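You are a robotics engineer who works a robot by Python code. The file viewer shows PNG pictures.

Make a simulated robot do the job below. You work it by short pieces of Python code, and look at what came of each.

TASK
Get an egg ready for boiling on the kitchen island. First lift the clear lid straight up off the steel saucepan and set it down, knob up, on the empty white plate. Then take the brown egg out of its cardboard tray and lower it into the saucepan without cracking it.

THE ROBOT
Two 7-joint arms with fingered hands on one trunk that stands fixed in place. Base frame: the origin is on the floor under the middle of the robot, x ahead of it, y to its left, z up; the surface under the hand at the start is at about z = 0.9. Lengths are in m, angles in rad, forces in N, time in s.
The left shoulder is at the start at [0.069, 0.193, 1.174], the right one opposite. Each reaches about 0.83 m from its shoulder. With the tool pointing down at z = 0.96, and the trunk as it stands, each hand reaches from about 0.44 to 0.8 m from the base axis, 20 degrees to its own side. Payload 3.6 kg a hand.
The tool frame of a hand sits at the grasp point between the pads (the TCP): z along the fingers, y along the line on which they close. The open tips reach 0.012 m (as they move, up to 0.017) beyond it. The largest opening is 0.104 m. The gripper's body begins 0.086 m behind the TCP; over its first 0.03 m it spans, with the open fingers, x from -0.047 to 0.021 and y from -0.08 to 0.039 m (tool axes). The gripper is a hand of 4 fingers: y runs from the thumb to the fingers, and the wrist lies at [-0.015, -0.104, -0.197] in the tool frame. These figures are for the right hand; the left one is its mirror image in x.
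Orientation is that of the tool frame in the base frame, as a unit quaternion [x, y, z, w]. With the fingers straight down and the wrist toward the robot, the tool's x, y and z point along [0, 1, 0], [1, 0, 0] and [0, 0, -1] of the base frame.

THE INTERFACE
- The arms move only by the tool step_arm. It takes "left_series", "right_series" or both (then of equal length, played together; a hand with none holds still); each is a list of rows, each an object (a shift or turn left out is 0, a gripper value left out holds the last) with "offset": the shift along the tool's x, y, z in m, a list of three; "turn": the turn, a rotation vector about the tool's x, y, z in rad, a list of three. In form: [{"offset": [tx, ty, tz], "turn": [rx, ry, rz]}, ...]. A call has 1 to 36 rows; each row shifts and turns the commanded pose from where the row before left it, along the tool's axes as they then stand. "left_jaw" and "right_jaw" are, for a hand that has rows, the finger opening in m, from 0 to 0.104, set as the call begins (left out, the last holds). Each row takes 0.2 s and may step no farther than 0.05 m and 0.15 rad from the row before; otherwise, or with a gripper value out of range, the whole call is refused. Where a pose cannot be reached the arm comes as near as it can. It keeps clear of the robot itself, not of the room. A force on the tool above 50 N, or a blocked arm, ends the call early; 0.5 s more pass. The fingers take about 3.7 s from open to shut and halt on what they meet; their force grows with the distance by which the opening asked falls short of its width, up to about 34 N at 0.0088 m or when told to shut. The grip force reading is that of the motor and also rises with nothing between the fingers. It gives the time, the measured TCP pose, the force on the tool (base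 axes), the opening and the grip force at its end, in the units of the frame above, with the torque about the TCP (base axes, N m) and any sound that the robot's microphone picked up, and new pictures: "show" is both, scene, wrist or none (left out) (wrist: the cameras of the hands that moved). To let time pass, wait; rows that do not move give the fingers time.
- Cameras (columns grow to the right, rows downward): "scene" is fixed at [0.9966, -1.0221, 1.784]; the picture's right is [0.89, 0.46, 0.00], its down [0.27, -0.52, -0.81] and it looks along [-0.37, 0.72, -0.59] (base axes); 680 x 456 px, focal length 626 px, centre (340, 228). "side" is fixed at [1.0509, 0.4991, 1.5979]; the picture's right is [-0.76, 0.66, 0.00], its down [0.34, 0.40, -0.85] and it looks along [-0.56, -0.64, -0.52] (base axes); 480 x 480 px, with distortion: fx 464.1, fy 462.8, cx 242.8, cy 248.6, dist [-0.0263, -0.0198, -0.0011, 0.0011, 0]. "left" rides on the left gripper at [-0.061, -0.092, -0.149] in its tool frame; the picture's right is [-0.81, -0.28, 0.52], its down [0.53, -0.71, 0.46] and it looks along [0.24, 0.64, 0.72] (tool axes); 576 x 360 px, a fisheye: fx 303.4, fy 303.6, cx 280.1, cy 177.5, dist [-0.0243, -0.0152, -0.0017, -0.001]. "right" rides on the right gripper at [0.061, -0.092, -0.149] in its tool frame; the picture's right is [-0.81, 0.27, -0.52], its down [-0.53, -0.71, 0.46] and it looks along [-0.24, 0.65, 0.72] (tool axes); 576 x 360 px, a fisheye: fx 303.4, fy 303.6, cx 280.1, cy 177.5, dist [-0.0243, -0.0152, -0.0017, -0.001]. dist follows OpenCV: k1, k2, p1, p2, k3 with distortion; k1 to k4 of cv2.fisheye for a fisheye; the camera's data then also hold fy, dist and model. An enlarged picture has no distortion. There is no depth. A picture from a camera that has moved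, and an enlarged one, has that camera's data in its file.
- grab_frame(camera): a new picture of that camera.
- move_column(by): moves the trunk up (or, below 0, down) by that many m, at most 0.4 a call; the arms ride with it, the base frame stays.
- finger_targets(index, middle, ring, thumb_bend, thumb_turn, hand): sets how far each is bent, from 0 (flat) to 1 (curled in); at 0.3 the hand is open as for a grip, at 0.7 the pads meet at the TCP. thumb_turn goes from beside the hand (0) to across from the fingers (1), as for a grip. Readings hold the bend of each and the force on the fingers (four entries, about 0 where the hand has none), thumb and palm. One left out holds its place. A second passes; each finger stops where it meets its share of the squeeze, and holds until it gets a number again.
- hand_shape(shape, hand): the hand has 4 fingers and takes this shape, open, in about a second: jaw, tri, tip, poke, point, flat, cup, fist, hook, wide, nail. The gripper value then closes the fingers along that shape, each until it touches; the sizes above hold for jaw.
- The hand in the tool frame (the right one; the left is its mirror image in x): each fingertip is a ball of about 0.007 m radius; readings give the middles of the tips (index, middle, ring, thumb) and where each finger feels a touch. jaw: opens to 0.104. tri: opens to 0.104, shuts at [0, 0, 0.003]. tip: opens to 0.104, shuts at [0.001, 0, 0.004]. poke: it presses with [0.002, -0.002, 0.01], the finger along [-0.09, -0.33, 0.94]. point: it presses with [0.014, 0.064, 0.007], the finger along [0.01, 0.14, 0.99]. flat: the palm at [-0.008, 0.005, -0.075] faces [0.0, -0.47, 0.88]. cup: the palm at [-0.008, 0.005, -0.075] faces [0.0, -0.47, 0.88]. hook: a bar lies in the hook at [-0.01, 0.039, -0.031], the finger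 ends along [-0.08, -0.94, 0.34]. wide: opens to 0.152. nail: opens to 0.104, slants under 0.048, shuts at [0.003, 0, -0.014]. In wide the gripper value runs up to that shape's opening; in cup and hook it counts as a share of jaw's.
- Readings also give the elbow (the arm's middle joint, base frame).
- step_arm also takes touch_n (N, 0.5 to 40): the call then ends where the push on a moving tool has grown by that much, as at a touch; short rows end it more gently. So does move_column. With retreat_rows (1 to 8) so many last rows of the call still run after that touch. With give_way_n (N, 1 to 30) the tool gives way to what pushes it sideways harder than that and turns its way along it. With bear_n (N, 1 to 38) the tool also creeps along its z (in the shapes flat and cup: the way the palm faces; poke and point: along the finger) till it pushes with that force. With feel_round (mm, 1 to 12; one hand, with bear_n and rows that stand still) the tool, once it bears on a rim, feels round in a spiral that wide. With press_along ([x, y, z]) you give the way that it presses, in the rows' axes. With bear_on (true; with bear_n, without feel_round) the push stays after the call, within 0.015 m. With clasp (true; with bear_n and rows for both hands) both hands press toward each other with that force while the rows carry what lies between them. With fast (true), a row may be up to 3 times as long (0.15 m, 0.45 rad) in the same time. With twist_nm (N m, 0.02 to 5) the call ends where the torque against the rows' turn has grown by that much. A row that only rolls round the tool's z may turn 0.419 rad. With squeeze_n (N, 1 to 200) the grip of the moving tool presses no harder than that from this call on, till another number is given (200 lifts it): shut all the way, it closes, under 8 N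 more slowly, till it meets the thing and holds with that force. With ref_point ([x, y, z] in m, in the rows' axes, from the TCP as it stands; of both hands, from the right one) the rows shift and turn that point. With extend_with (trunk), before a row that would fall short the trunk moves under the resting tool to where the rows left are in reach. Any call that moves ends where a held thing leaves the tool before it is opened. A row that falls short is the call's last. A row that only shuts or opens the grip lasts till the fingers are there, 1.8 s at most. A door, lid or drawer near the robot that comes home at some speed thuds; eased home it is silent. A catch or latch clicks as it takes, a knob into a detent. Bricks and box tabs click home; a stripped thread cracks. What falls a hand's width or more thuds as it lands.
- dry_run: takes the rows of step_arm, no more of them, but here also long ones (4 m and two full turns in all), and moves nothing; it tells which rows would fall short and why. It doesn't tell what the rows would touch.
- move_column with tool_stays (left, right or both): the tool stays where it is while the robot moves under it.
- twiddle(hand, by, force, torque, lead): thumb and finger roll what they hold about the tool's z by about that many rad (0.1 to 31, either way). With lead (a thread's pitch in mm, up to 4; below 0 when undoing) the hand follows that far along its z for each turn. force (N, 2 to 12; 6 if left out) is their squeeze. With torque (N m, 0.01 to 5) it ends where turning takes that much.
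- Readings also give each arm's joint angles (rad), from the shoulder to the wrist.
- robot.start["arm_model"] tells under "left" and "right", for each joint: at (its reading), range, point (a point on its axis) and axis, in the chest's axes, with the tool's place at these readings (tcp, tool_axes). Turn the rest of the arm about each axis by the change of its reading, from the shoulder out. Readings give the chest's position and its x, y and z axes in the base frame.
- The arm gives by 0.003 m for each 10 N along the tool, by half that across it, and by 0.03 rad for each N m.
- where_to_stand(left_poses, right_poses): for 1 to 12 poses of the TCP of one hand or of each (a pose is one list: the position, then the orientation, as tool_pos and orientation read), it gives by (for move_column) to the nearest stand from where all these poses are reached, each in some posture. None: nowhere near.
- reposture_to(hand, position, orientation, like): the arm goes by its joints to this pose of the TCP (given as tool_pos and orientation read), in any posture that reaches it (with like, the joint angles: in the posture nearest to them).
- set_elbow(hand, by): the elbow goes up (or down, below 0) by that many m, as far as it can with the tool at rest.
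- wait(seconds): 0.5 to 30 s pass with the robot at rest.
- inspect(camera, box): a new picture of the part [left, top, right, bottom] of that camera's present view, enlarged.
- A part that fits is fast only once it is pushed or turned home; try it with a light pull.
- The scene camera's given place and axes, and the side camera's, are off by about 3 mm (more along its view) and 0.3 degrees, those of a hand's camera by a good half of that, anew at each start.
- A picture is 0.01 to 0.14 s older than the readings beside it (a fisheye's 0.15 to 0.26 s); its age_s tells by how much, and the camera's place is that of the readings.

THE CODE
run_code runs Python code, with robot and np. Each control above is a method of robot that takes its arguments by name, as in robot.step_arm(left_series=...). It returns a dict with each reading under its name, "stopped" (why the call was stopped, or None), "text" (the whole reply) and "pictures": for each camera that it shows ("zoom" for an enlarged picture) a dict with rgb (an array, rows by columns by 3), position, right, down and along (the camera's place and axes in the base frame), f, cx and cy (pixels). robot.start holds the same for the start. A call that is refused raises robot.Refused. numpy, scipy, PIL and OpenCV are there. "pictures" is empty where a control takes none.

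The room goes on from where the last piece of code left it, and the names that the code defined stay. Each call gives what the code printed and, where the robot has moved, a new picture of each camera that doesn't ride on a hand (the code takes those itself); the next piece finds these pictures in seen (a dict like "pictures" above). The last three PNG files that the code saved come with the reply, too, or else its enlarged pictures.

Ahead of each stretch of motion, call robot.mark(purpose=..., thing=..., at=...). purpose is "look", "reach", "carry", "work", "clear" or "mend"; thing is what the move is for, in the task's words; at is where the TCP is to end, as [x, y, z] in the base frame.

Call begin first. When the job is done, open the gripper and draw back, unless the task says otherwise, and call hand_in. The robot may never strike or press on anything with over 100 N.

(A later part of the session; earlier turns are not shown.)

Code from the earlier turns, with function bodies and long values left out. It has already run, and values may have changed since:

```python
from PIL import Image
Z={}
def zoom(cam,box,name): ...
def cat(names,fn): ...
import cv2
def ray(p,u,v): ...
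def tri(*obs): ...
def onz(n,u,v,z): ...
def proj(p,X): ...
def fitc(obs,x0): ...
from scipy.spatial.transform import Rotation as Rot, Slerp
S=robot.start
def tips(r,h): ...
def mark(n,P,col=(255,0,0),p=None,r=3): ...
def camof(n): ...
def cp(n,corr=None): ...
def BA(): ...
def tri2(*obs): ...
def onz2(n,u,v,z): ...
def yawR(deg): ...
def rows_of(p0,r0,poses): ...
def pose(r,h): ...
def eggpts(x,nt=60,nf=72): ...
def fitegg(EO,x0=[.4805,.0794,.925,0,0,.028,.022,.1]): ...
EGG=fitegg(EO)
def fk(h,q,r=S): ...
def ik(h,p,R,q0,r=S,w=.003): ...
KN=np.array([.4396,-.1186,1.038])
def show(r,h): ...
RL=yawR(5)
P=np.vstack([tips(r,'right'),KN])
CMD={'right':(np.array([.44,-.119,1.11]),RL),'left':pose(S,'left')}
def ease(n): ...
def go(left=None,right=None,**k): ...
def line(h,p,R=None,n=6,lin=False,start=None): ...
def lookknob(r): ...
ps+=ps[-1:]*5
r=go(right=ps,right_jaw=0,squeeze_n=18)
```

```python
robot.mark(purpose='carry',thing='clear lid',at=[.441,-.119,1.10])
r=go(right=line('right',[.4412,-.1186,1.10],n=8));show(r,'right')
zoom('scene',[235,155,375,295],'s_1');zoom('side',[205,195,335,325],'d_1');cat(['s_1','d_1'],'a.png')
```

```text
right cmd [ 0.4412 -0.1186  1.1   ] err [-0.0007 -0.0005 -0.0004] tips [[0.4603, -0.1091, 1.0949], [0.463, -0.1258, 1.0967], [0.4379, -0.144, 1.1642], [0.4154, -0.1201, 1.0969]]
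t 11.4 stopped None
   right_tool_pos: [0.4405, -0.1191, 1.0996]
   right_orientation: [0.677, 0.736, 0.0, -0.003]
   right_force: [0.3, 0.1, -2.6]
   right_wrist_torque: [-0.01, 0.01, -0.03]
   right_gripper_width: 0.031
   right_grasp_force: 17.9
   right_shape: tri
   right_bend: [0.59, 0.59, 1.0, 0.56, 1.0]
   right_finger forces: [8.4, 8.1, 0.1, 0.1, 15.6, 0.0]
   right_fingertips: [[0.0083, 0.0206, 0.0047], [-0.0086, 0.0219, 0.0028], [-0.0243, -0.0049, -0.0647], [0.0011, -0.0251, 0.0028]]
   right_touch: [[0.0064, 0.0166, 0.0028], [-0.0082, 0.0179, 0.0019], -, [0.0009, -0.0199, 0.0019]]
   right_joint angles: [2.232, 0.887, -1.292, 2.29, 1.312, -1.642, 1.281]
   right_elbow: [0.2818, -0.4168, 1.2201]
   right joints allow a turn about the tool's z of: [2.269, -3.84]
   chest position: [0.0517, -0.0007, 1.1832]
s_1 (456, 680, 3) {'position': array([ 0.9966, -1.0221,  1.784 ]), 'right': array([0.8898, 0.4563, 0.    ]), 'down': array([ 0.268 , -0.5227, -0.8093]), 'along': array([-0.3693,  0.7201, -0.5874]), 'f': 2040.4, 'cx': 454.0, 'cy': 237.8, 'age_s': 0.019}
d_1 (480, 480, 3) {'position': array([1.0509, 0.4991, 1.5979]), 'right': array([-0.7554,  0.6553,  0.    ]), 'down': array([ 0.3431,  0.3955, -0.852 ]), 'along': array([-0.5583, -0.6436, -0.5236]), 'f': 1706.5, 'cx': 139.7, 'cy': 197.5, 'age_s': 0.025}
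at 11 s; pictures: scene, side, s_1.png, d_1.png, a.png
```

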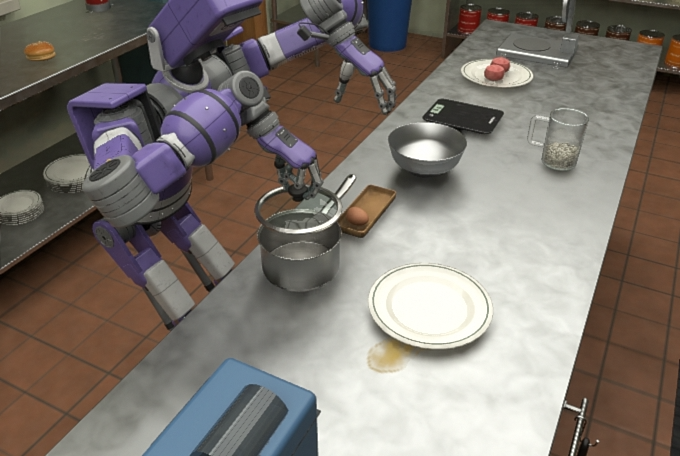

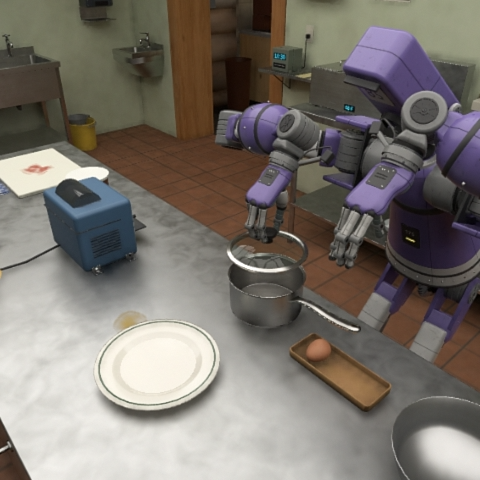

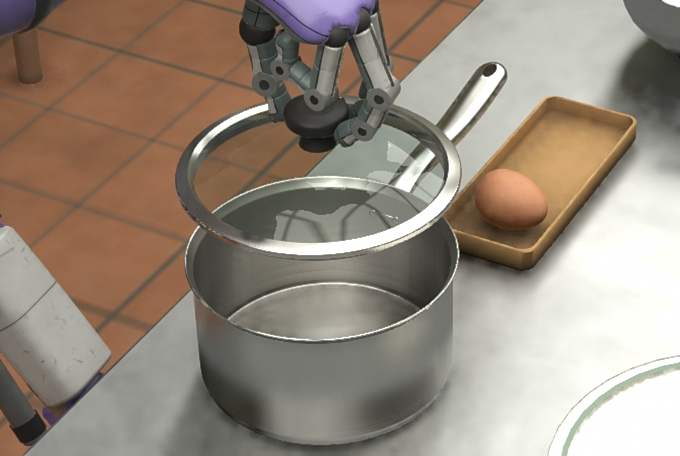

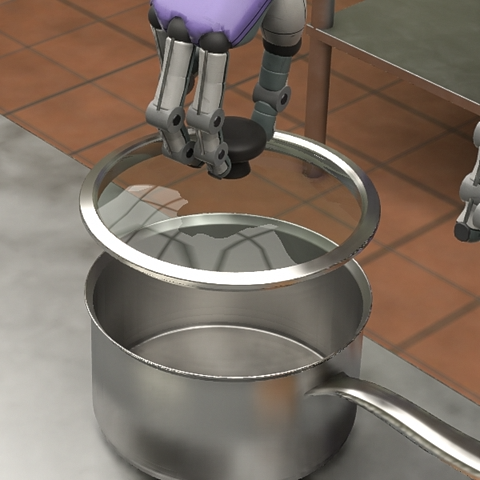

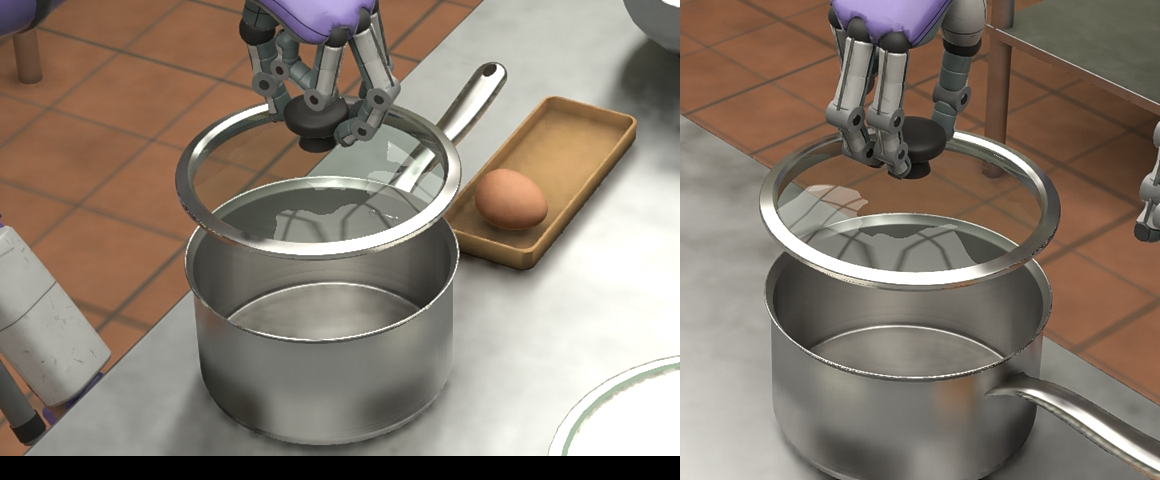

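```python
def bez(h,ctrl,R=None,n=14,rs=(0,1),start=None):
    from math import comb
    p0,r0=start if start is not None else CMD[h]
    if R is None:R=r0
    C=np.vstack([p0]+[np.array(c) for c in ctrl]);m=len(C)-1
    t=np.linspace(0,1,400);B=sum(comb(m,i)*((1-t)**(m-i)*t**i)[:,None]*C[i] for i in range(m+1))
    L=np.r_[0,np.cumsum(np.linalg.norm(np.diff(B,axis=0),axis=1))];L/=L[-1]
    sl=Slerp([0,1],Rot.concatenate([r0,R]))
    return [(np.array([np.interp(s,L,B[:,k]) for k in range(3)]),sl(float(np.clip((s-rs[0])/(rs[1]-rs[0]),0,1)))) for s in ease(n)]
ps=bez('right',[[.68,-.117,1.11],[.739,-.1168,1.09],[.739,-.1168,.972]],n=16)
print(np.array([p for p,_ in ps]).round(3))
d=robot.dry_run(right_series=rows_of(*CMD['right'],ps))['text'];print(d)
if d.startswith('every'):
    robot.mark(purpose='carry',thing='clear lid',at=[.739,-.117,.958])
    r=go(right=ps);show(r,'right')
    zoom('scene',[350,240,510,360],'s_1');zoom('side',[85,285,230,430],'d_1');cat(['s_1','d_1'],'a.png')
```

```text
[[ 0.445 -0.119  1.1  ]
 [ 0.456 -0.119  1.101]
 [ 0.473 -0.118  1.101]
 [ 0.496 -0.118  1.102]
 [ 0.525 -0.118  1.102]
 [ 0.557 -0.118  1.102]
 [ 0.593 -0.118  1.101]
 [ 0.629 -0.117  1.097]
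 [ 0.665 -0.117  1.089]
 [ 0.697 -0.117  1.075]
 [ 0.721 -0.117  1.052]
 [ 0.733 -0.117  1.027]
 [ 0.737 -0.117  1.004]
 [ 0.739 -0.117  0.986]
 [ 0.739 -0.117  0.976]
 [ 0.739 -0.117  0.972]]
every row is in reach
right fingertips at the last pose, as now bent (base frame): [[0.759, -0.107, 0.968], [0.761, -0.124, 0.969], [0.736, -0.142, 1.037], [0.714, -0.118, 0.969]]
right cmd [ 0.739  -0.1168  0.972 ] err [ 0.0004 -0.0001  0.0003] tips [[0.7592, -0.1069, 0.9676], [0.7619, -0.1246, 0.9683], [0.7372, -0.1423, 1.0385], [0.7149, -0.1196, 0.9695]]
t 15.0 stopped None
   right_tool_pos: [0.7394, -0.1169, 0.9723]
   right_orientation: [0.676, 0.737, -0.001, 0.0]
   right_force: [0.2, 0.4, -3.1]
   right_wrist_torque: [0.0, -0.01, 0.0]
   right_gripper_width: 0.0304
   right_grasp_force: 18.2
   right_shape: tri
   right_bend: [0.59, 0.58, 1.0, 0.56, 1.0]
   right_finger forces: [8.2, 7.4, 0.0, 0.0, 15.4, 0.0]
   right_fingertips: [[0.0083, 0.0206, 0.0047], [-0.0096, 0.0218, 0.004], [-0.0252, -0.0045, -0.0662], [-0.0006, -0.0246, 0.0028]]
   right_touch: [[0.0066, 0.017, 0.0028], [-0.0078, 0.0183, 0.0028], -, [0.0001, -0.0203, 0.0016]]
   right_joint angles: [1.993, 0.323, -1.435, 0.869, 1.14, -1.047, 0.527]
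   right_elbow: [0.373, -0.2622, 1.1586]
   right joints allow a turn about the tool's z of: [0.873, -0.524]
   chest position: [0.0533, 0.0002, 1.1818]
s_1 (456, 680, 3) {'position': array([ 0.9966, -1.0221,  1.784 ]), 'right': array([0.8898, 0.4563, 0.    ]), 'down': array([ 0.268 , -0.5227, -0.8093]), 'along': array([-0.3693,  0.7201, -0.5874]), 'f': 2380.4, 'cx': -2.0, 'cy': -45.6, 'age_s': 0.033}
d_1 (480, 480, 3) {'position': array([1.0509, 0.4991, 1.5979]), 'right': array([-0.7554,  0.6553,  0.    ]), 'down': array([ 0.3431,  0.3955, -0.852 ]), 'along': array([-0.5583, -0.6436, -0.5236]), 'f': 1510.6, 'cx': 520.6, 'cy': -118.8, 'age_s': 0.039}
at 15 s; pictures: scene, side, s_1.png, d_1.png, a.png
```

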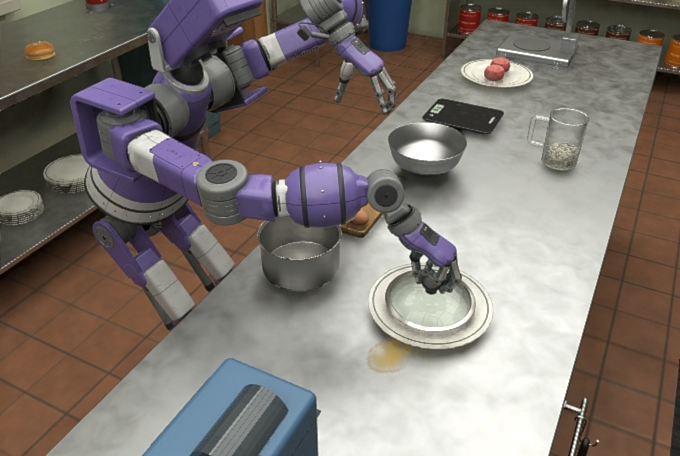

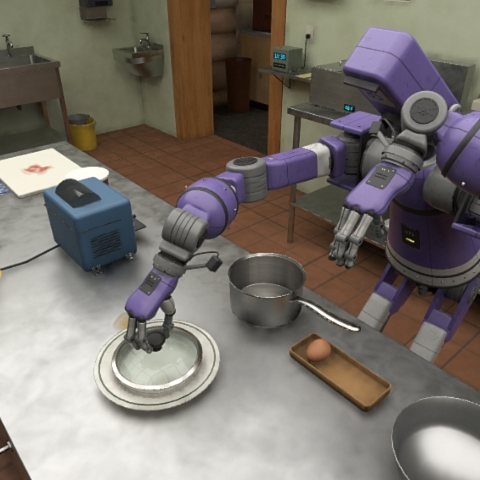

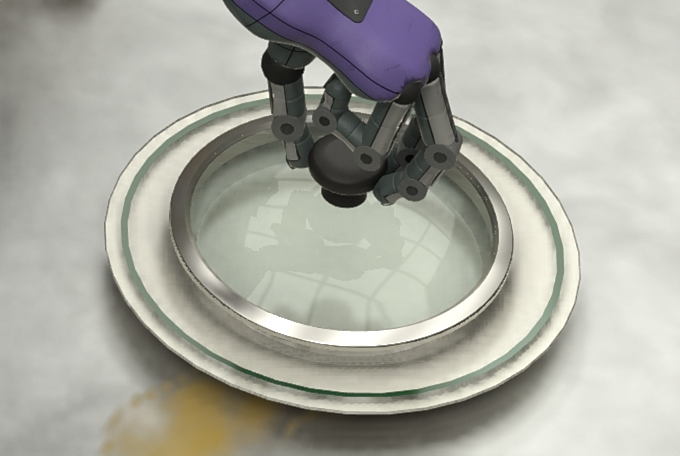

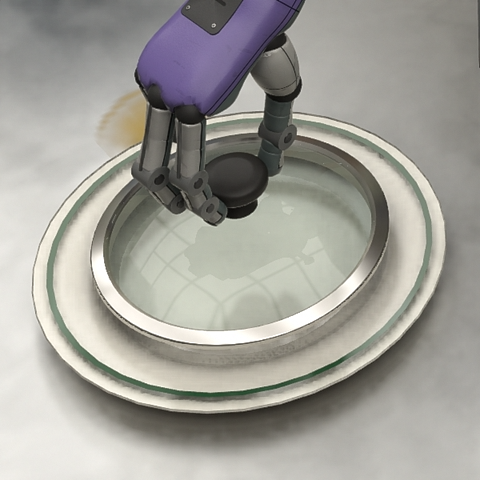

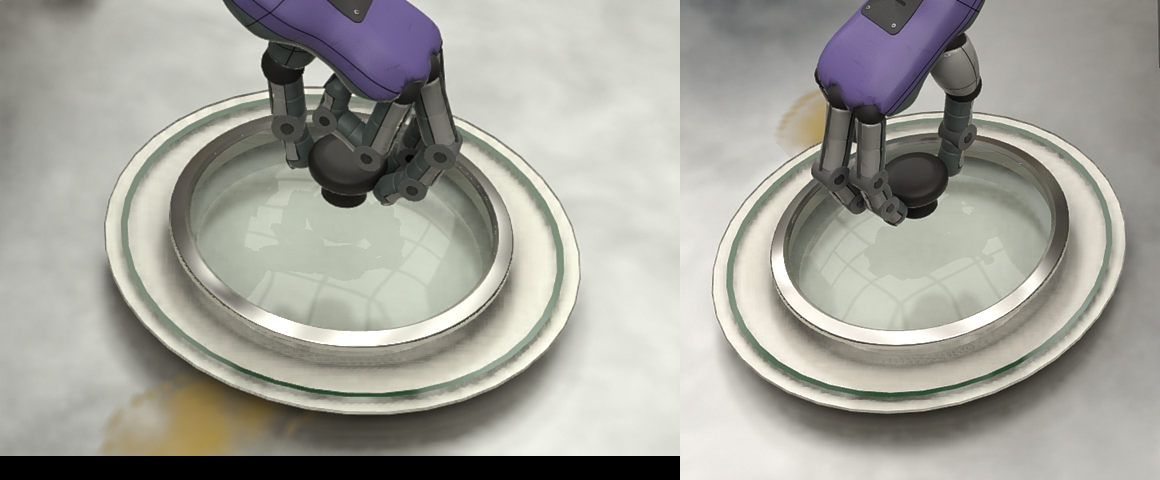

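```python
robot.mark(purpose='carry',thing='clear lid',at=[.739,-.117,.958])
r=go(right=line('right',[.739,-.1168,.950],n=9,lin=True),touch_n=2.5);show(r,'right')
zoom('scene',[350,240,510,360],'s_1');zoom('side',[85,285,230,430],'d_1')
```

```text
right cmd [ 0.7387 -0.1166  0.9617] err [0. 0. 0.] tips [[0.7585, -0.1066, 0.957], [0.7612, -0.1243, 0.9577], [0.7365, -0.142, 1.0279], [0.7142, -0.1193, 0.9589]]
t 16.8 stopped stopped in row 6 (right hand): the force on the tool changed by as much as was asked; the commanded pose now lies on the row's line, as far along as the tool got
   right_tool_pos: [0.7387, -0.1166, 0.9617]
   right_orientation: [0.676, 0.737, -0.001, 0.0]
   right_force: [-0.9, -0.6, -1.2]
   right_wrist_torque: [-0.01, -0.04, -0.03]
   right_gripper_width: 0.0304
   right_grasp_force: 17.6
   right_shape: tri
   right_bend: [0.59, 0.59, 1.0, 0.56, 1.0]
   right_finger forces: [8.3, 7.5, 0.0, 0.0, 16.3, 0.1]
   right_fingertips: [[0.0083, 0.0206, 0.0047], [-0.0096, 0.0218, 0.004], [-0.0252, -0.0045, -0.0662], [-0.0006, -0.0246, 0.0028]]
   right_touch: [[0.0074, 0.0168, 0.0034], [-0.0072, 0.0188, 0.0028], -, [0.0003, -0.0205, 0.0013]]
   right_joint angles: [1.976, 0.318, -1.433, 0.862, 1.129, -1.033, 0.529]
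   right_elbow: [0.3748, -0.2657, 1.1528]
   right joints allow a turn about the tool's z of: [0.873, -0.524]
   chest position: [0.0531, 0.0002, 1.1818]
   stopped in row 6 (right hand): the force on the tool changed by as much as was asked; the commanded pose now lies on the row's line, as far along as the tool got
s_1 (456, 680, 3) {'position': array([ 0.9966, -1.0221,  1.784 ]), 'right': array([0.8898, 0.4563, 0.    ]), 'down': array([ 0.268 , -0.5227, -0.8093]), 'along': array([-0.3693,  0.7201, -0.5874]), 'f': 2380.4, 'cx': -2.0, 'cy': -45.6, 'age_s': 0.032}
d_1 (480, 480, 3) {'position': array([1.0509, 0.4991, 1.5979]), 'right': array([-0.7554,  0.6553,  0.    ]), 'down': array([ 0.3431,  0.3955, -0.852 ]), 'along': array([-0.5583, -0.6436, -0.5236]), 'f': 1510.6, 'cx': 520.6, 'cy': -118.8, 'age_s': 0.037}
at 17 s; pictures: scene, side, s_1.png, d_1.png
```

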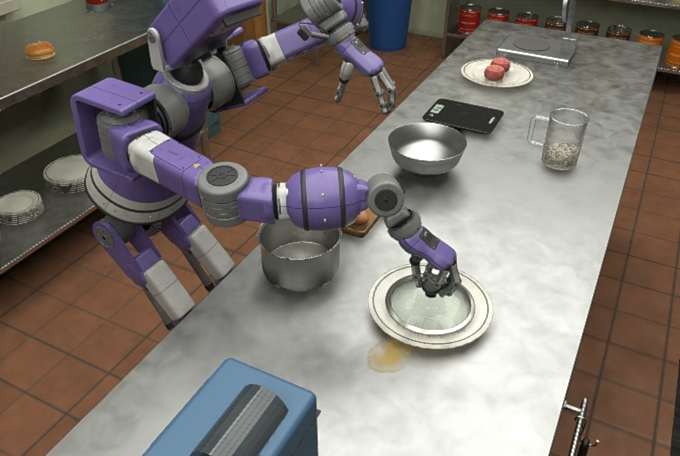

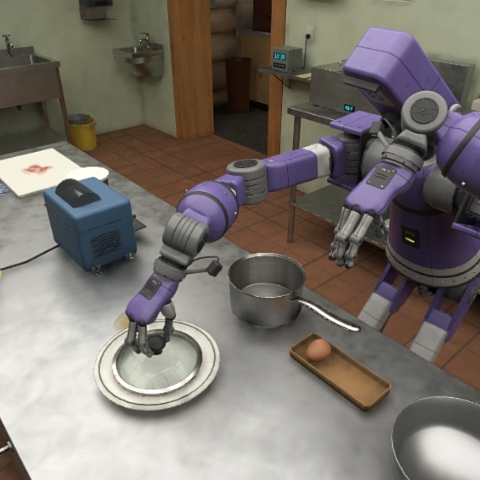

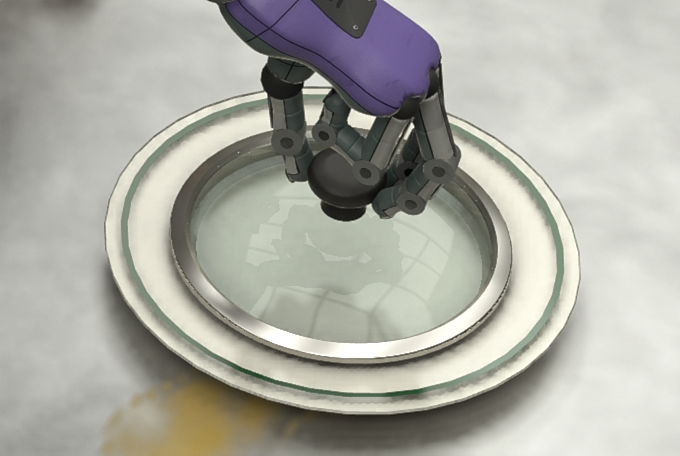

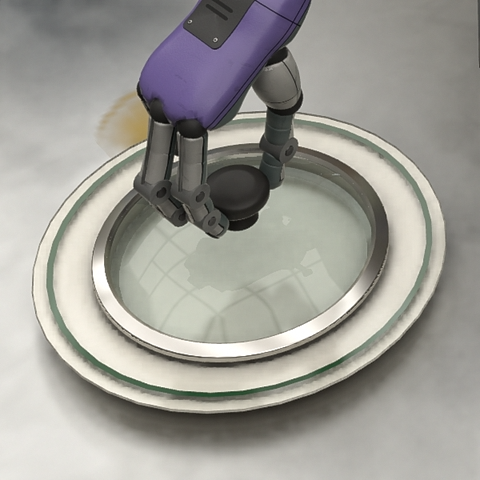

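```python
p0=np.array([.7387,-.1166,.9612]);Rr=CMD['right'][1]
ps=[(p0,Rr)]*5+bez('right',[[.7387,-.1166,1.08],[.70,-.17,1.12],[.50,-.40,1.15]],R=yawR(0),n=16,rs=(.2,1),start=(p0,Rr))
print(np.array([p for p,_ in ps]).round(3)[4:12]); print(proj(seen['scene'],[[.5,-.4,1.15],[.56,-.4,1.15],[.4,-.41,1.35]]))
d=robot.dry_run(right_series=rows_of(*CMD['right'],ps))['text'];print(d)
if d.startswith('every'):
    robot.mark(purpose='clear',thing='clear lid',at=[.50,-.40,1.15])
    r=go(right=ps,right_jaw=.075);show(r,'right')
    zoom('scene',[350,240,510,360],'s_1');zoom('side',[85,285,230,430],'d_1');cat(['s_1','d_1'],'a.png')
    zoom('scene',[245,165,405,305],'s_pan2');zoom('side',[215,230,375,350],'d_pan2');zoom('left',[450,115,576,285],'l_pan2');cat(['s_1','d_1'],'a.png');cat(['s_pan2','d_pan2'],'b.png')
```

```text
[[ 0.739 -0.117  0.961]
 [ 0.739 -0.117  0.966]
 [ 0.738 -0.117  0.979]
 [ 0.737 -0.119  1.   ]
 [ 0.732 -0.125  1.028]
 [ 0.721 -0.14   1.057]
 [ 0.701 -0.164  1.083]
 [ 0.676 -0.194  1.101]]
[[241.39499976 262.21974414]
 [273.23754969 273.25326926]
 [167.98246737 140.06248577]]
every row is in reach
right fingertips at the last pose, as now bent (base frame): [[0.521, -0.393, 1.146], [0.522, -0.41, 1.146], [0.496, -0.426, 1.216], [0.475, -0.401, 1.147]]
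right cmd [ 0.5  -0.4   1.15] err [ 0.0007 -0.0011 -0.0006] tips [[0.5454, -0.3919, 1.1457], [0.5454, -0.4087, 1.1454], [0.4945, -0.4264, 1.205], [0.4546, -0.4013, 1.1468]]
t 22.7 stopped None
   right_tool_pos: [0.5007, -0.4011, 1.1494]
   right_orientation: [0.706, 0.709, 0.001, 0.0]
   right_force: [0.5, -0.4, -0.2]
   right_wrist_torque: [0.0, 0.0, 0.02]
   right_gripper_width: 0.0764
   right_grasp_force: 0.0
   right_shape: tri
   right_bend: [0.41, 0.41, 0.95, 0.41, 0.99]
   right_finger forces: [0.0, 0.0, 0.1, 0.0, 0.0, 0.1]
   right_fingertips: [[0.009, 0.0447, 0.0038], [-0.0078, 0.0447, 0.0041], [-0.0252, -0.0062, -0.0556], [0.0, -0.0461, 0.0025]]
   right_joint angles: [2.222, 1.358, -1.197, 1.738, 1.461, -1.492, 0.365]
   right_elbow: [0.1568, -0.4901, 1.1987]
   right joints allow a turn about the tool's z of: [2.269, -1.571]
   chest position: [0.053, 0.0002, 1.1822]
s_1 (456, 680, 3) {'position': array([ 0.9966, -1.0221,  1.784 ]), 'right': array([0.8898, 0.4563, 0.    ]), 'down': array([ 0.268 , -0.5227, -0.8093]), 'along': array([-0.3693,  0.7201, -0.5874]), 'f': 2380.4, 'cx': -2.0, 'cy': -45.6, 'age_s': 0.027}
d_1 (480, 480, 3) {'position': array([1.0509, 0.4991, 1.5979]), 'right': array([-0.7554,  0.6553,  0.    ]), 'down': array([ 0.3431,  0.3955, -0.852 ]), 'along': array([-0.5583, -0.6436, -0.5236]), 'f': 1510.6, 'cx': 520.6, 'cy': -118.8, 'age_s': 0.032}
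s_pan2 (456, 680, 3) {'position': array([ 0.9966, -1.0221,  1.784 ]), 'right': array([0.8898, 0.4563, 0.    ]), 'down': array([ 0.268 , -0.5227, -0.8093]), 'along': array([-0.3693,  0.7201, -0.5874]), 'f': 2040.4, 'cx': 388.9, 'cy': 205.2, 'age_s': 0.027}
d_pan2 (480, 480, 3) {'position': array([1.0509, 0.4991, 1.5979]), 'right': array([-0.7554,  0.6553,  0.    ]), 'down': array([ 0.3431,  0.3955, -0.852 ]), 'along': array([-0.5583, -0.6436, -0.5236]), 'f': 1388.2, 'cx': 83.3, 'cy': 115.0, 'age_s': 0.032}
l_pan2 (576, 576, 3) {'position': array([0.374 , 0.063 , 1.3404]), 'right': array([-0.2761, -0.8103, -0.5169]), 'down': array([-0.7126,  0.5335, -0.4557]), 'along': array([ 0.645 ,  0.2427, -0.7247]), 'f': 475.6, 'cx': -302.5, 'cy': 213.5, 'age_s': 0.246}
at 23 s; pictures: scene, side, l_pan2.png, a.png, b.png
```

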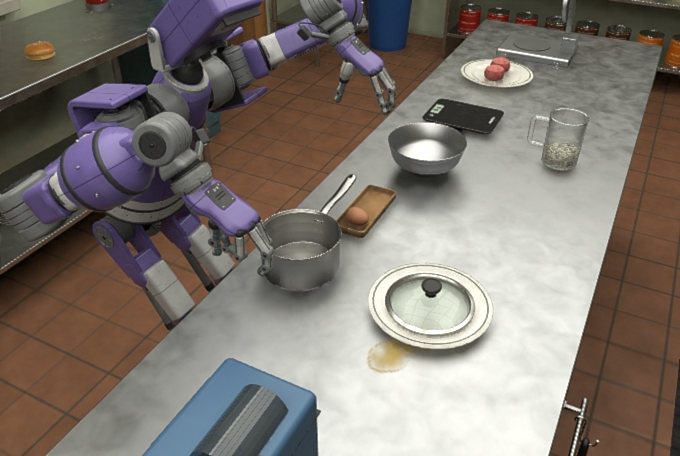

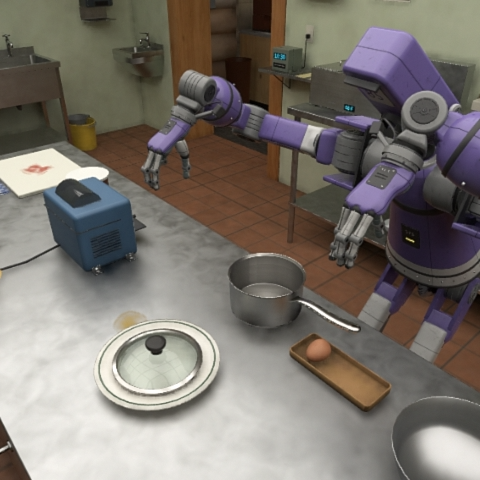

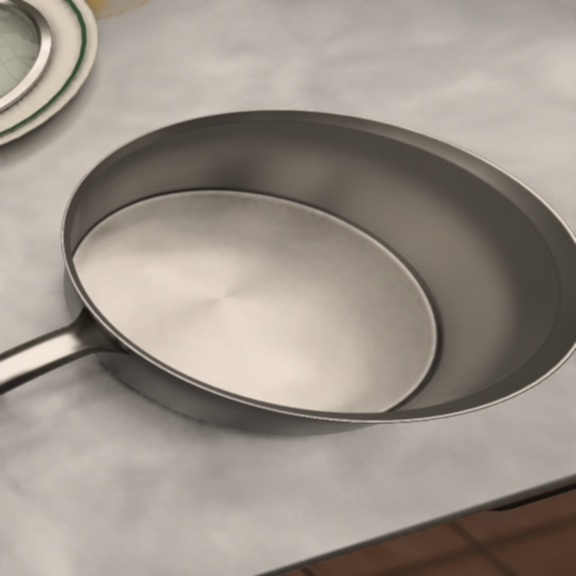

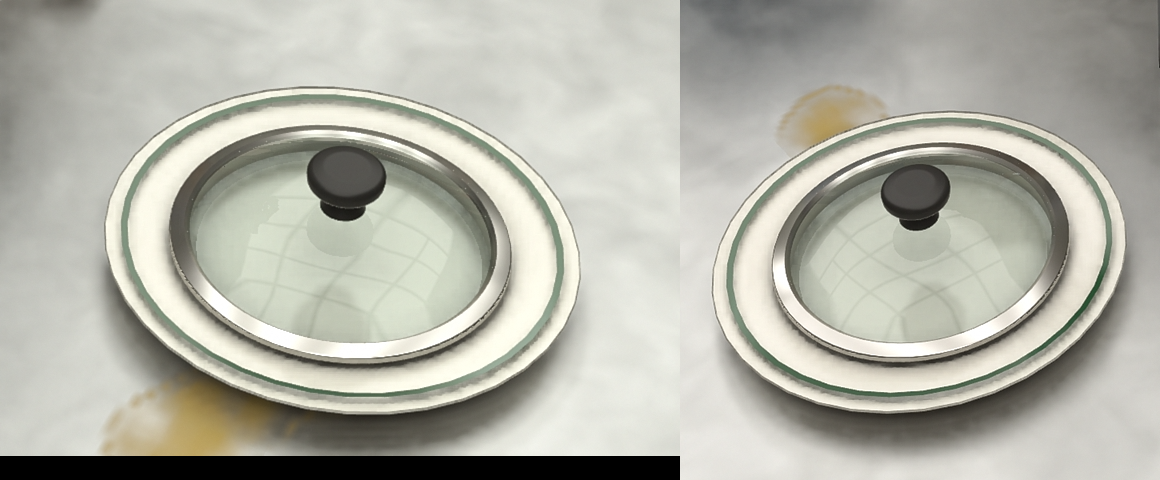

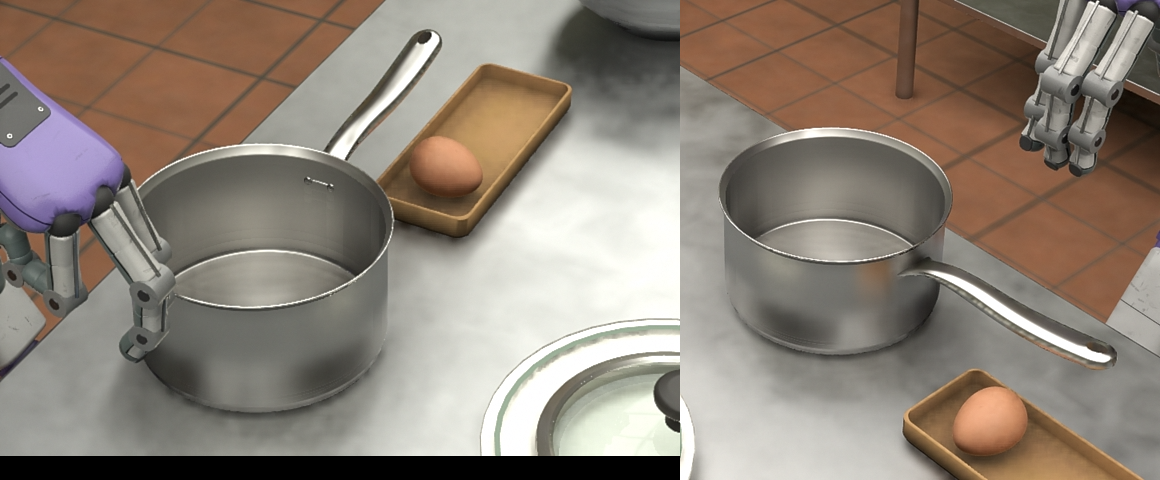

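```python
RE=Rot.from_euler('y',10,degrees=True)*yawR(-93)
print(RE.as_matrix().T.round(3))
up=-RE.apply([0,0,1]);G=np.array([.479,.0803,.9258])
CMD['left']=pose(r,'left')
ps=bez('left',[G+up*.2+[-.01,.02,0],G+up*.15,G+up*.045],R=RE,n=20,rs=(0,.72))
# spread the turn evenly over the first rows
sl=Slerp([0,1],Rot.concatenate([CMD['left'][1],RE]))
w=np.array([.3,.7]+[1]*10+[.7,.3]);fr=np.r_[np.cumsum(w)/w.sum(),np.ones(6)]
ps=[(p,sl(min(f,1))) for (p,_),f in zip(ps,fr)]
for p,R in ps[8:]:print(p.round(3),(p+R.apply([0,-.035,.004])).round(3),(p+R.apply([-.009,.035,.004])).round(3))
PP=np.array([.428,-.122,.927])
test=ps+[(G,RE),(G+up*.13,RE),(PP+[0,0,.125],RE),(PP-[0,0,.006],RE),(PP+[0,0,.125],RE)]
d=robot.dry_run(left_series=rows_of(*CMD['left'],test))['text'];print(d)
print(max(np.linalg.norm(x['turn']) for x in rows_of(*CMD['left'],ps)))
q=np.array(r['left_joint angles'])
for p,R in test:
    q,e=ik('left',p,R,q,r)
    if p[2]<1.06:print(p.round(3),q.round(2),fk('left',q,r)[2][3].round(3))
```

```text
[[ 0.983 -0.052 -0.173]
 [-0.052 -0.999  0.009]
 [-0.174  0.    -0.985]]
[0.496 0.096 1.103] [0.479 0.126 1.1  ] [0.504 0.06  1.1  ]
[0.498 0.091 1.086] [0.485 0.124 1.082] [0.501 0.055 1.082]
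[0.498 0.088 1.068] [0.49  0.122 1.064] [0.496 0.052 1.065]
[0.497 0.085 1.05 ] [0.494 0.12  1.046] [0.491 0.05  1.047]
[0.496 0.083 1.033] [0.496 0.118 1.029] [0.486 0.048 1.031]
[0.494 0.082 1.018] [0.495 0.117 1.013] [0.483 0.047 1.016]
[0.492 0.081 1.004] [0.493 0.116 1.   ] [0.481 0.047 1.002]
[0.491 0.081 0.992] [0.492 0.116 0.988] [0.479 0.046 0.99 ]
[0.489 0.08  0.983] [0.49  0.115 0.978] [0.478 0.046 0.981]
[0.488 0.08  0.976] [0.489 0.115 0.972] [0.476 0.046 0.974]
[0.487 0.08  0.972] [0.488 0.115 0.967] [0.476 0.046 0.969]
[0.487 0.08  0.97 ] [0.488 0.115 0.966] [0.475 0.046 0.968]
every row is in reach
left fingertips at the last pose, as now bent (base frame): [[0.419, -0.18, 1.051], [0.435, -0.182, 1.047], [0.452, -0.184, 1.048], [0.431, -0.064, 1.05]]
0.135863840082677
[0.497 0.085 1.05 ] [ 1.93  0.69 -1.15  1.55  1.96 -1.46 -0.56] [0.327 0.372 1.152]
[0.496 0.083 1.033] [ 1.89  0.67 -1.16  1.51  1.97 -1.49 -0.67] [0.331 0.365 1.143]
[0.494 0.082 1.018] [ 1.87  0.66 -1.16  1.5   1.97 -1.49 -0.72] [0.331 0.362 1.135]
[0.492 0.081 1.004] [ 1.84  0.66 -1.17  1.51  1.96 -1.47 -0.73] [0.329 0.364 1.128]
[0.491 0.081 0.992] [ 1.82  0.67 -1.18  1.53  1.95 -1.45 -0.74] [0.327 0.366 1.123]
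[0.489 0.08  0.983] [ 1.8   0.68 -1.19  1.53  1.94 -1.43 -0.74] [0.326 0.367 1.118]
[0.488 0.08  0.976] [ 1.79  0.68 -1.19  1.54  1.93 -1.42 -0.75] [0.324 0.368 1.115]
[0.487 0.08  0.972] [ 1.78  0.68 -1.19  1.54  1.93 -1.41 -0.75] [0.323 0.368 1.113]
[0.487 0.08  0.97 ] [ 1.78  0.68 -1.19  1.55  1.93 -1.41 -0.75] [0.323 0.368 1.113]
[0.479 0.08  0.926] [ 1.7   0.7  -1.22  1.57  1.88 -1.34 -0.79] [0.315 0.372 1.093]
[0.502 0.08  1.054] [ 1.94  0.62 -1.15  1.44  2.01 -1.55 -0.7 ] [0.339 0.353 1.154]
[ 0.428 -0.122  1.052] [ 1.98  0.24 -1.25  1.56  1.84 -1.29 -0.26] [0.38  0.239 1.159]
[ 0.428 -0.122  0.921] [ 1.76  0.26 -1.38  1.57  1.68 -1.12 -0.38] [0.368 0.247 1.09 ]
[ 0.428 -0.122  1.052] [ 1.98  0.24 -1.25  1.56  1.84 -1.29 -0.26] [0.38 0.24 1.16]
at 23 s; pictures: scene, side
```

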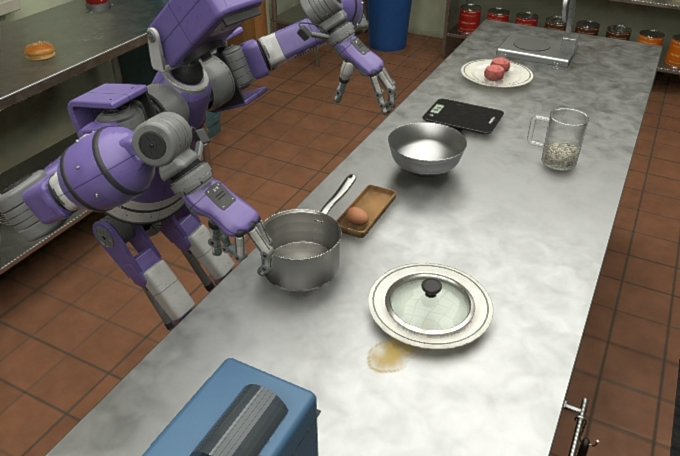

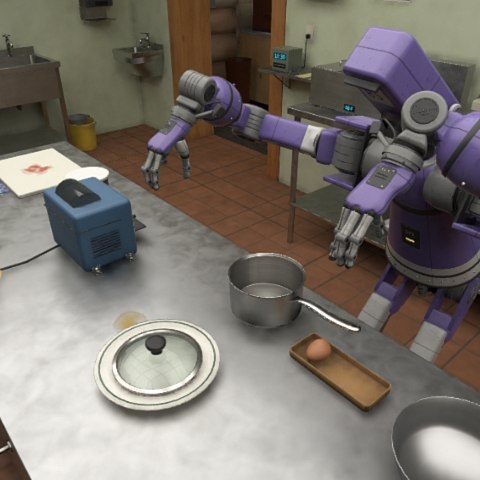

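```python
robot.mark(purpose='reach',thing='brown egg',at=[float(a) for a in G])
r=robot.hand_shape(shape='tri',hand='left')
r=go(left=ps,left_jaw=.053);show(r,'left')
def lookegg(r,P=None):
    zoom('scene',[310,160,415,240],'s_1');zoom('side',[270,275,370,375],'d_1')
    Z['left1']=robot.grab_frame(camera='left')['pictures']['left']
    P=np.vstack([tips(r,'left'),EGG[:3]])
    Image.fromarray(np.hstack([mark('s_1',P,p=cp('s_1'),r=2),mark('d_1',P,p=cp('d_1'),r=2)[:456]])).save('a.png')
    Image.fromarray(cv2.resize(mark('left1',P,p=cp('left1'),r=1),None,fx=2,fy=2)).save('b.png')
lookegg(r)
```

```text
left cmd [0.4868 0.0803 0.9701] err [ 0.0002 -0.0008  0.0007] tips [[0.4755, 0.0465, 0.9683], [0.4934, 0.0455, 0.9658], [0.521, 0.0845, 1.0205], [0.4877, 0.1135, 0.9673]]
t 28.0 stopped None
   left_tool_pos: [0.487, 0.0795, 0.9708]
   left_orientation: [0.996, -0.026, -0.086, 0.003]
   left_force: [-0.1, -0.2, -0.2]
   left_wrist_torque: [-0.02, -0.01, -0.01]
   left_gripper_width: 0.052
   left_grasp_force: 0.0
   left_shape: tri
   left_bend: [0.5, 0.5, 0.95, 0.5, 1.0]
   left_finger forces: [0.0, 0.0, 0.0, 0.0, 0.0, 0.0]
   left_fingertips: [[-0.0092, 0.0335, 0.0045], [0.0089, 0.0336, 0.0039], [0.0247, -0.0062, -0.0548], [-0.0005, -0.034, 0.0033]]
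   left_joint angles: [1.78, 0.677, -1.192, 1.539, 1.925, -1.41, -0.756]
   left_elbow: [0.3201, 0.3655, 1.111]
   left joints allow a turn about the tool's z of: [2.094, -4.014]
   chest position: [0.053, 0.0002, 1.1819]
s_1 (456, 680, 3) {'position': array([ 0.9966, -1.0221,  1.784 ]), 'right': array([0.8898, 0.4563, 0.    ]), 'down': array([ 0.268 , -0.5227, -0.8093]), 'along': array([-0.3693,  0.7201, -0.5874]), 'f': 3570.6, 'cx': 211.8, 'cy': 387.6, 'age_s': 0.039}
d_1 (480, 480, 3) {'position': array([1.0509, 0.4991, 1.5979]), 'right': array([-0.7554,  0.6553,  0.    ]), 'down': array([ 0.3431,  0.3955, -0.852 ]), 'along': array([-0.5583, -0.6436, -0.5236]), 'f': 2206.8, 'cx': -128.3, 'cy': -125.9, 'age_s': 0.045}
at 28 s; pictures: scene, side, d_1.png, a.png, b.png
```

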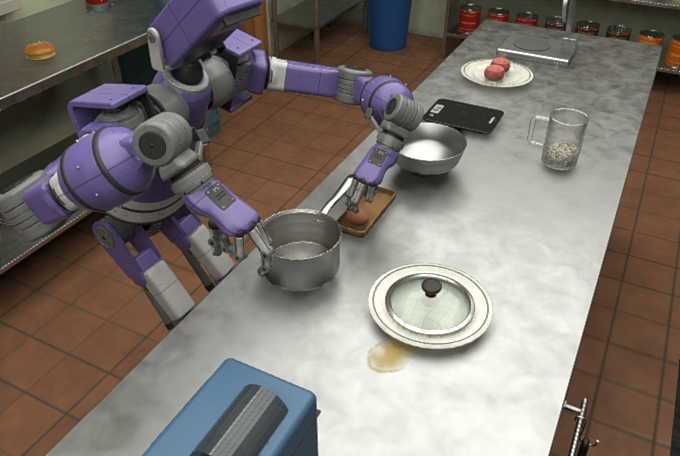

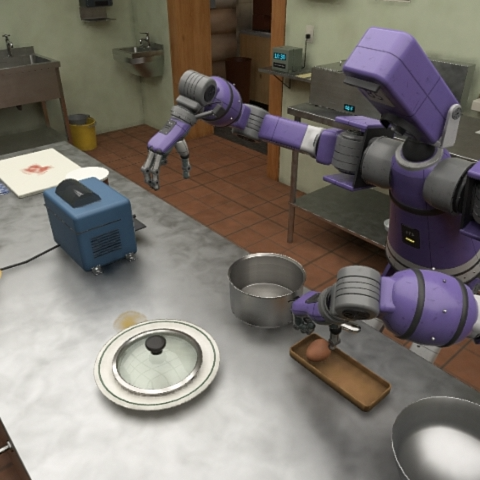

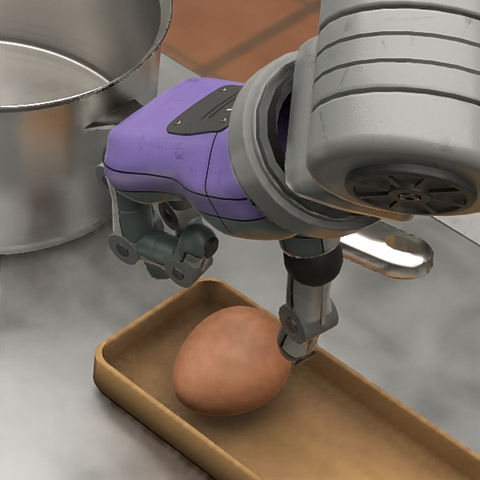

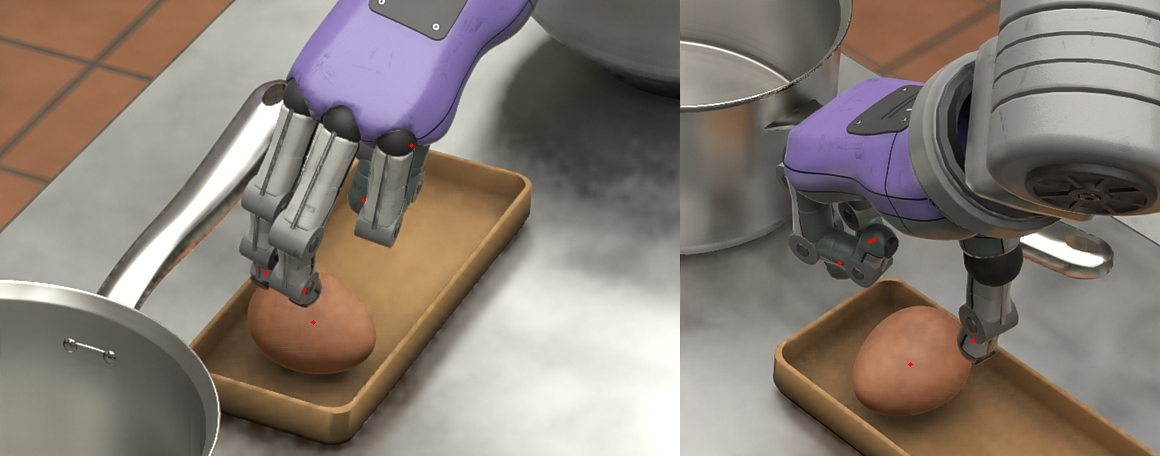

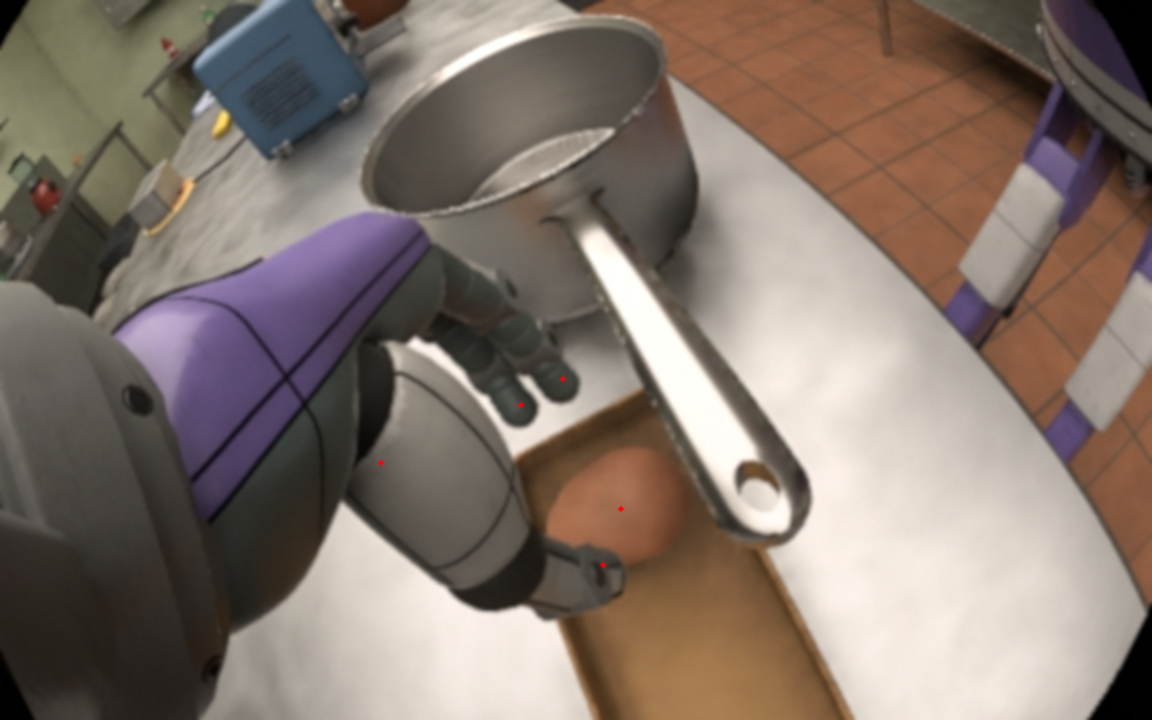

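```python
G=np.array([.4792,.0808,.9252])
robot.mark(purpose='reach',thing='brown egg',at=[float(a) for a in G])
r=go(left=line('left',G,n=9,lin=True),touch_n=3);show(r,'left');lookegg(r)
```

```text
left cmd [0.4792 0.0808 0.9252] err [ 0.0014  0.0004 -0.0014] tips [[0.469, 0.0482, 0.9212], [0.4869, 0.0472, 0.9187], [0.5147, 0.0861, 0.9734], [0.4813, 0.1152, 0.9203]]
t 30.2 stopped None
   left_tool_pos: [0.4806, 0.0812, 0.9238]
   left_orientation: [0.996, -0.026, -0.087, 0.002]
   left_force: [-0.6, 0.6, -0.2]
   left_wrist_torque: [-0.02, -0.01, -0.02]
   left_gripper_width: 0.052
   left_grasp_force: 0.0
   left_shape: tri
   left_bend: [0.5, 0.5, 0.95, 0.5, 1.0]
   left_finger forces: [0.0, 0.1, 0.0, 0.1, 0.1, 0.0]
   left_fingertips: [[-0.0092, 0.0335, 0.0045], [0.0089, 0.0336, 0.0039], [0.0247, -0.0062, -0.0548], [-0.0005, -0.034, 0.0033]]
   left_joint angles: [1.703, 0.695, -1.234, 1.559, 1.887, -1.33, -0.801]
   left_elbow: [0.3141, 0.3723, 1.0948]
   left joints allow a turn about the tool's z of: [2.094, -4.014]
   chest position: [0.0529, 0.0002, 1.1822]
s_1 (456, 680, 3) {'position': array([ 0.9966, -1.0221,  1.784 ]), 'right': array([0.8898, 0.4563, 0.    ]), 'down': array([ 0.268 , -0.5227, -0.8093]), 'along': array([-0.3693,  0.7201, -0.5874]), 'f': 3570.6, 'cx': 211.8, 'cy': 387.6, 'age_s': 0.037}
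d_1 (480, 480, 3) {'position': array([1.0509, 0.4991, 1.5979]), 'right': array([-0.7554,  0.6553,  0.    ]), 'down': array([ 0.3431,  0.3955, -0.852 ]), 'along': array([-0.5583, -0.6436, -0.5236]), 'f': 2206.8, 'cx': -128.3, 'cy': -125.9, 'age_s': 0.043}
at 30 s; pictures: scene, side, d_1.png, a.png, b.png
```

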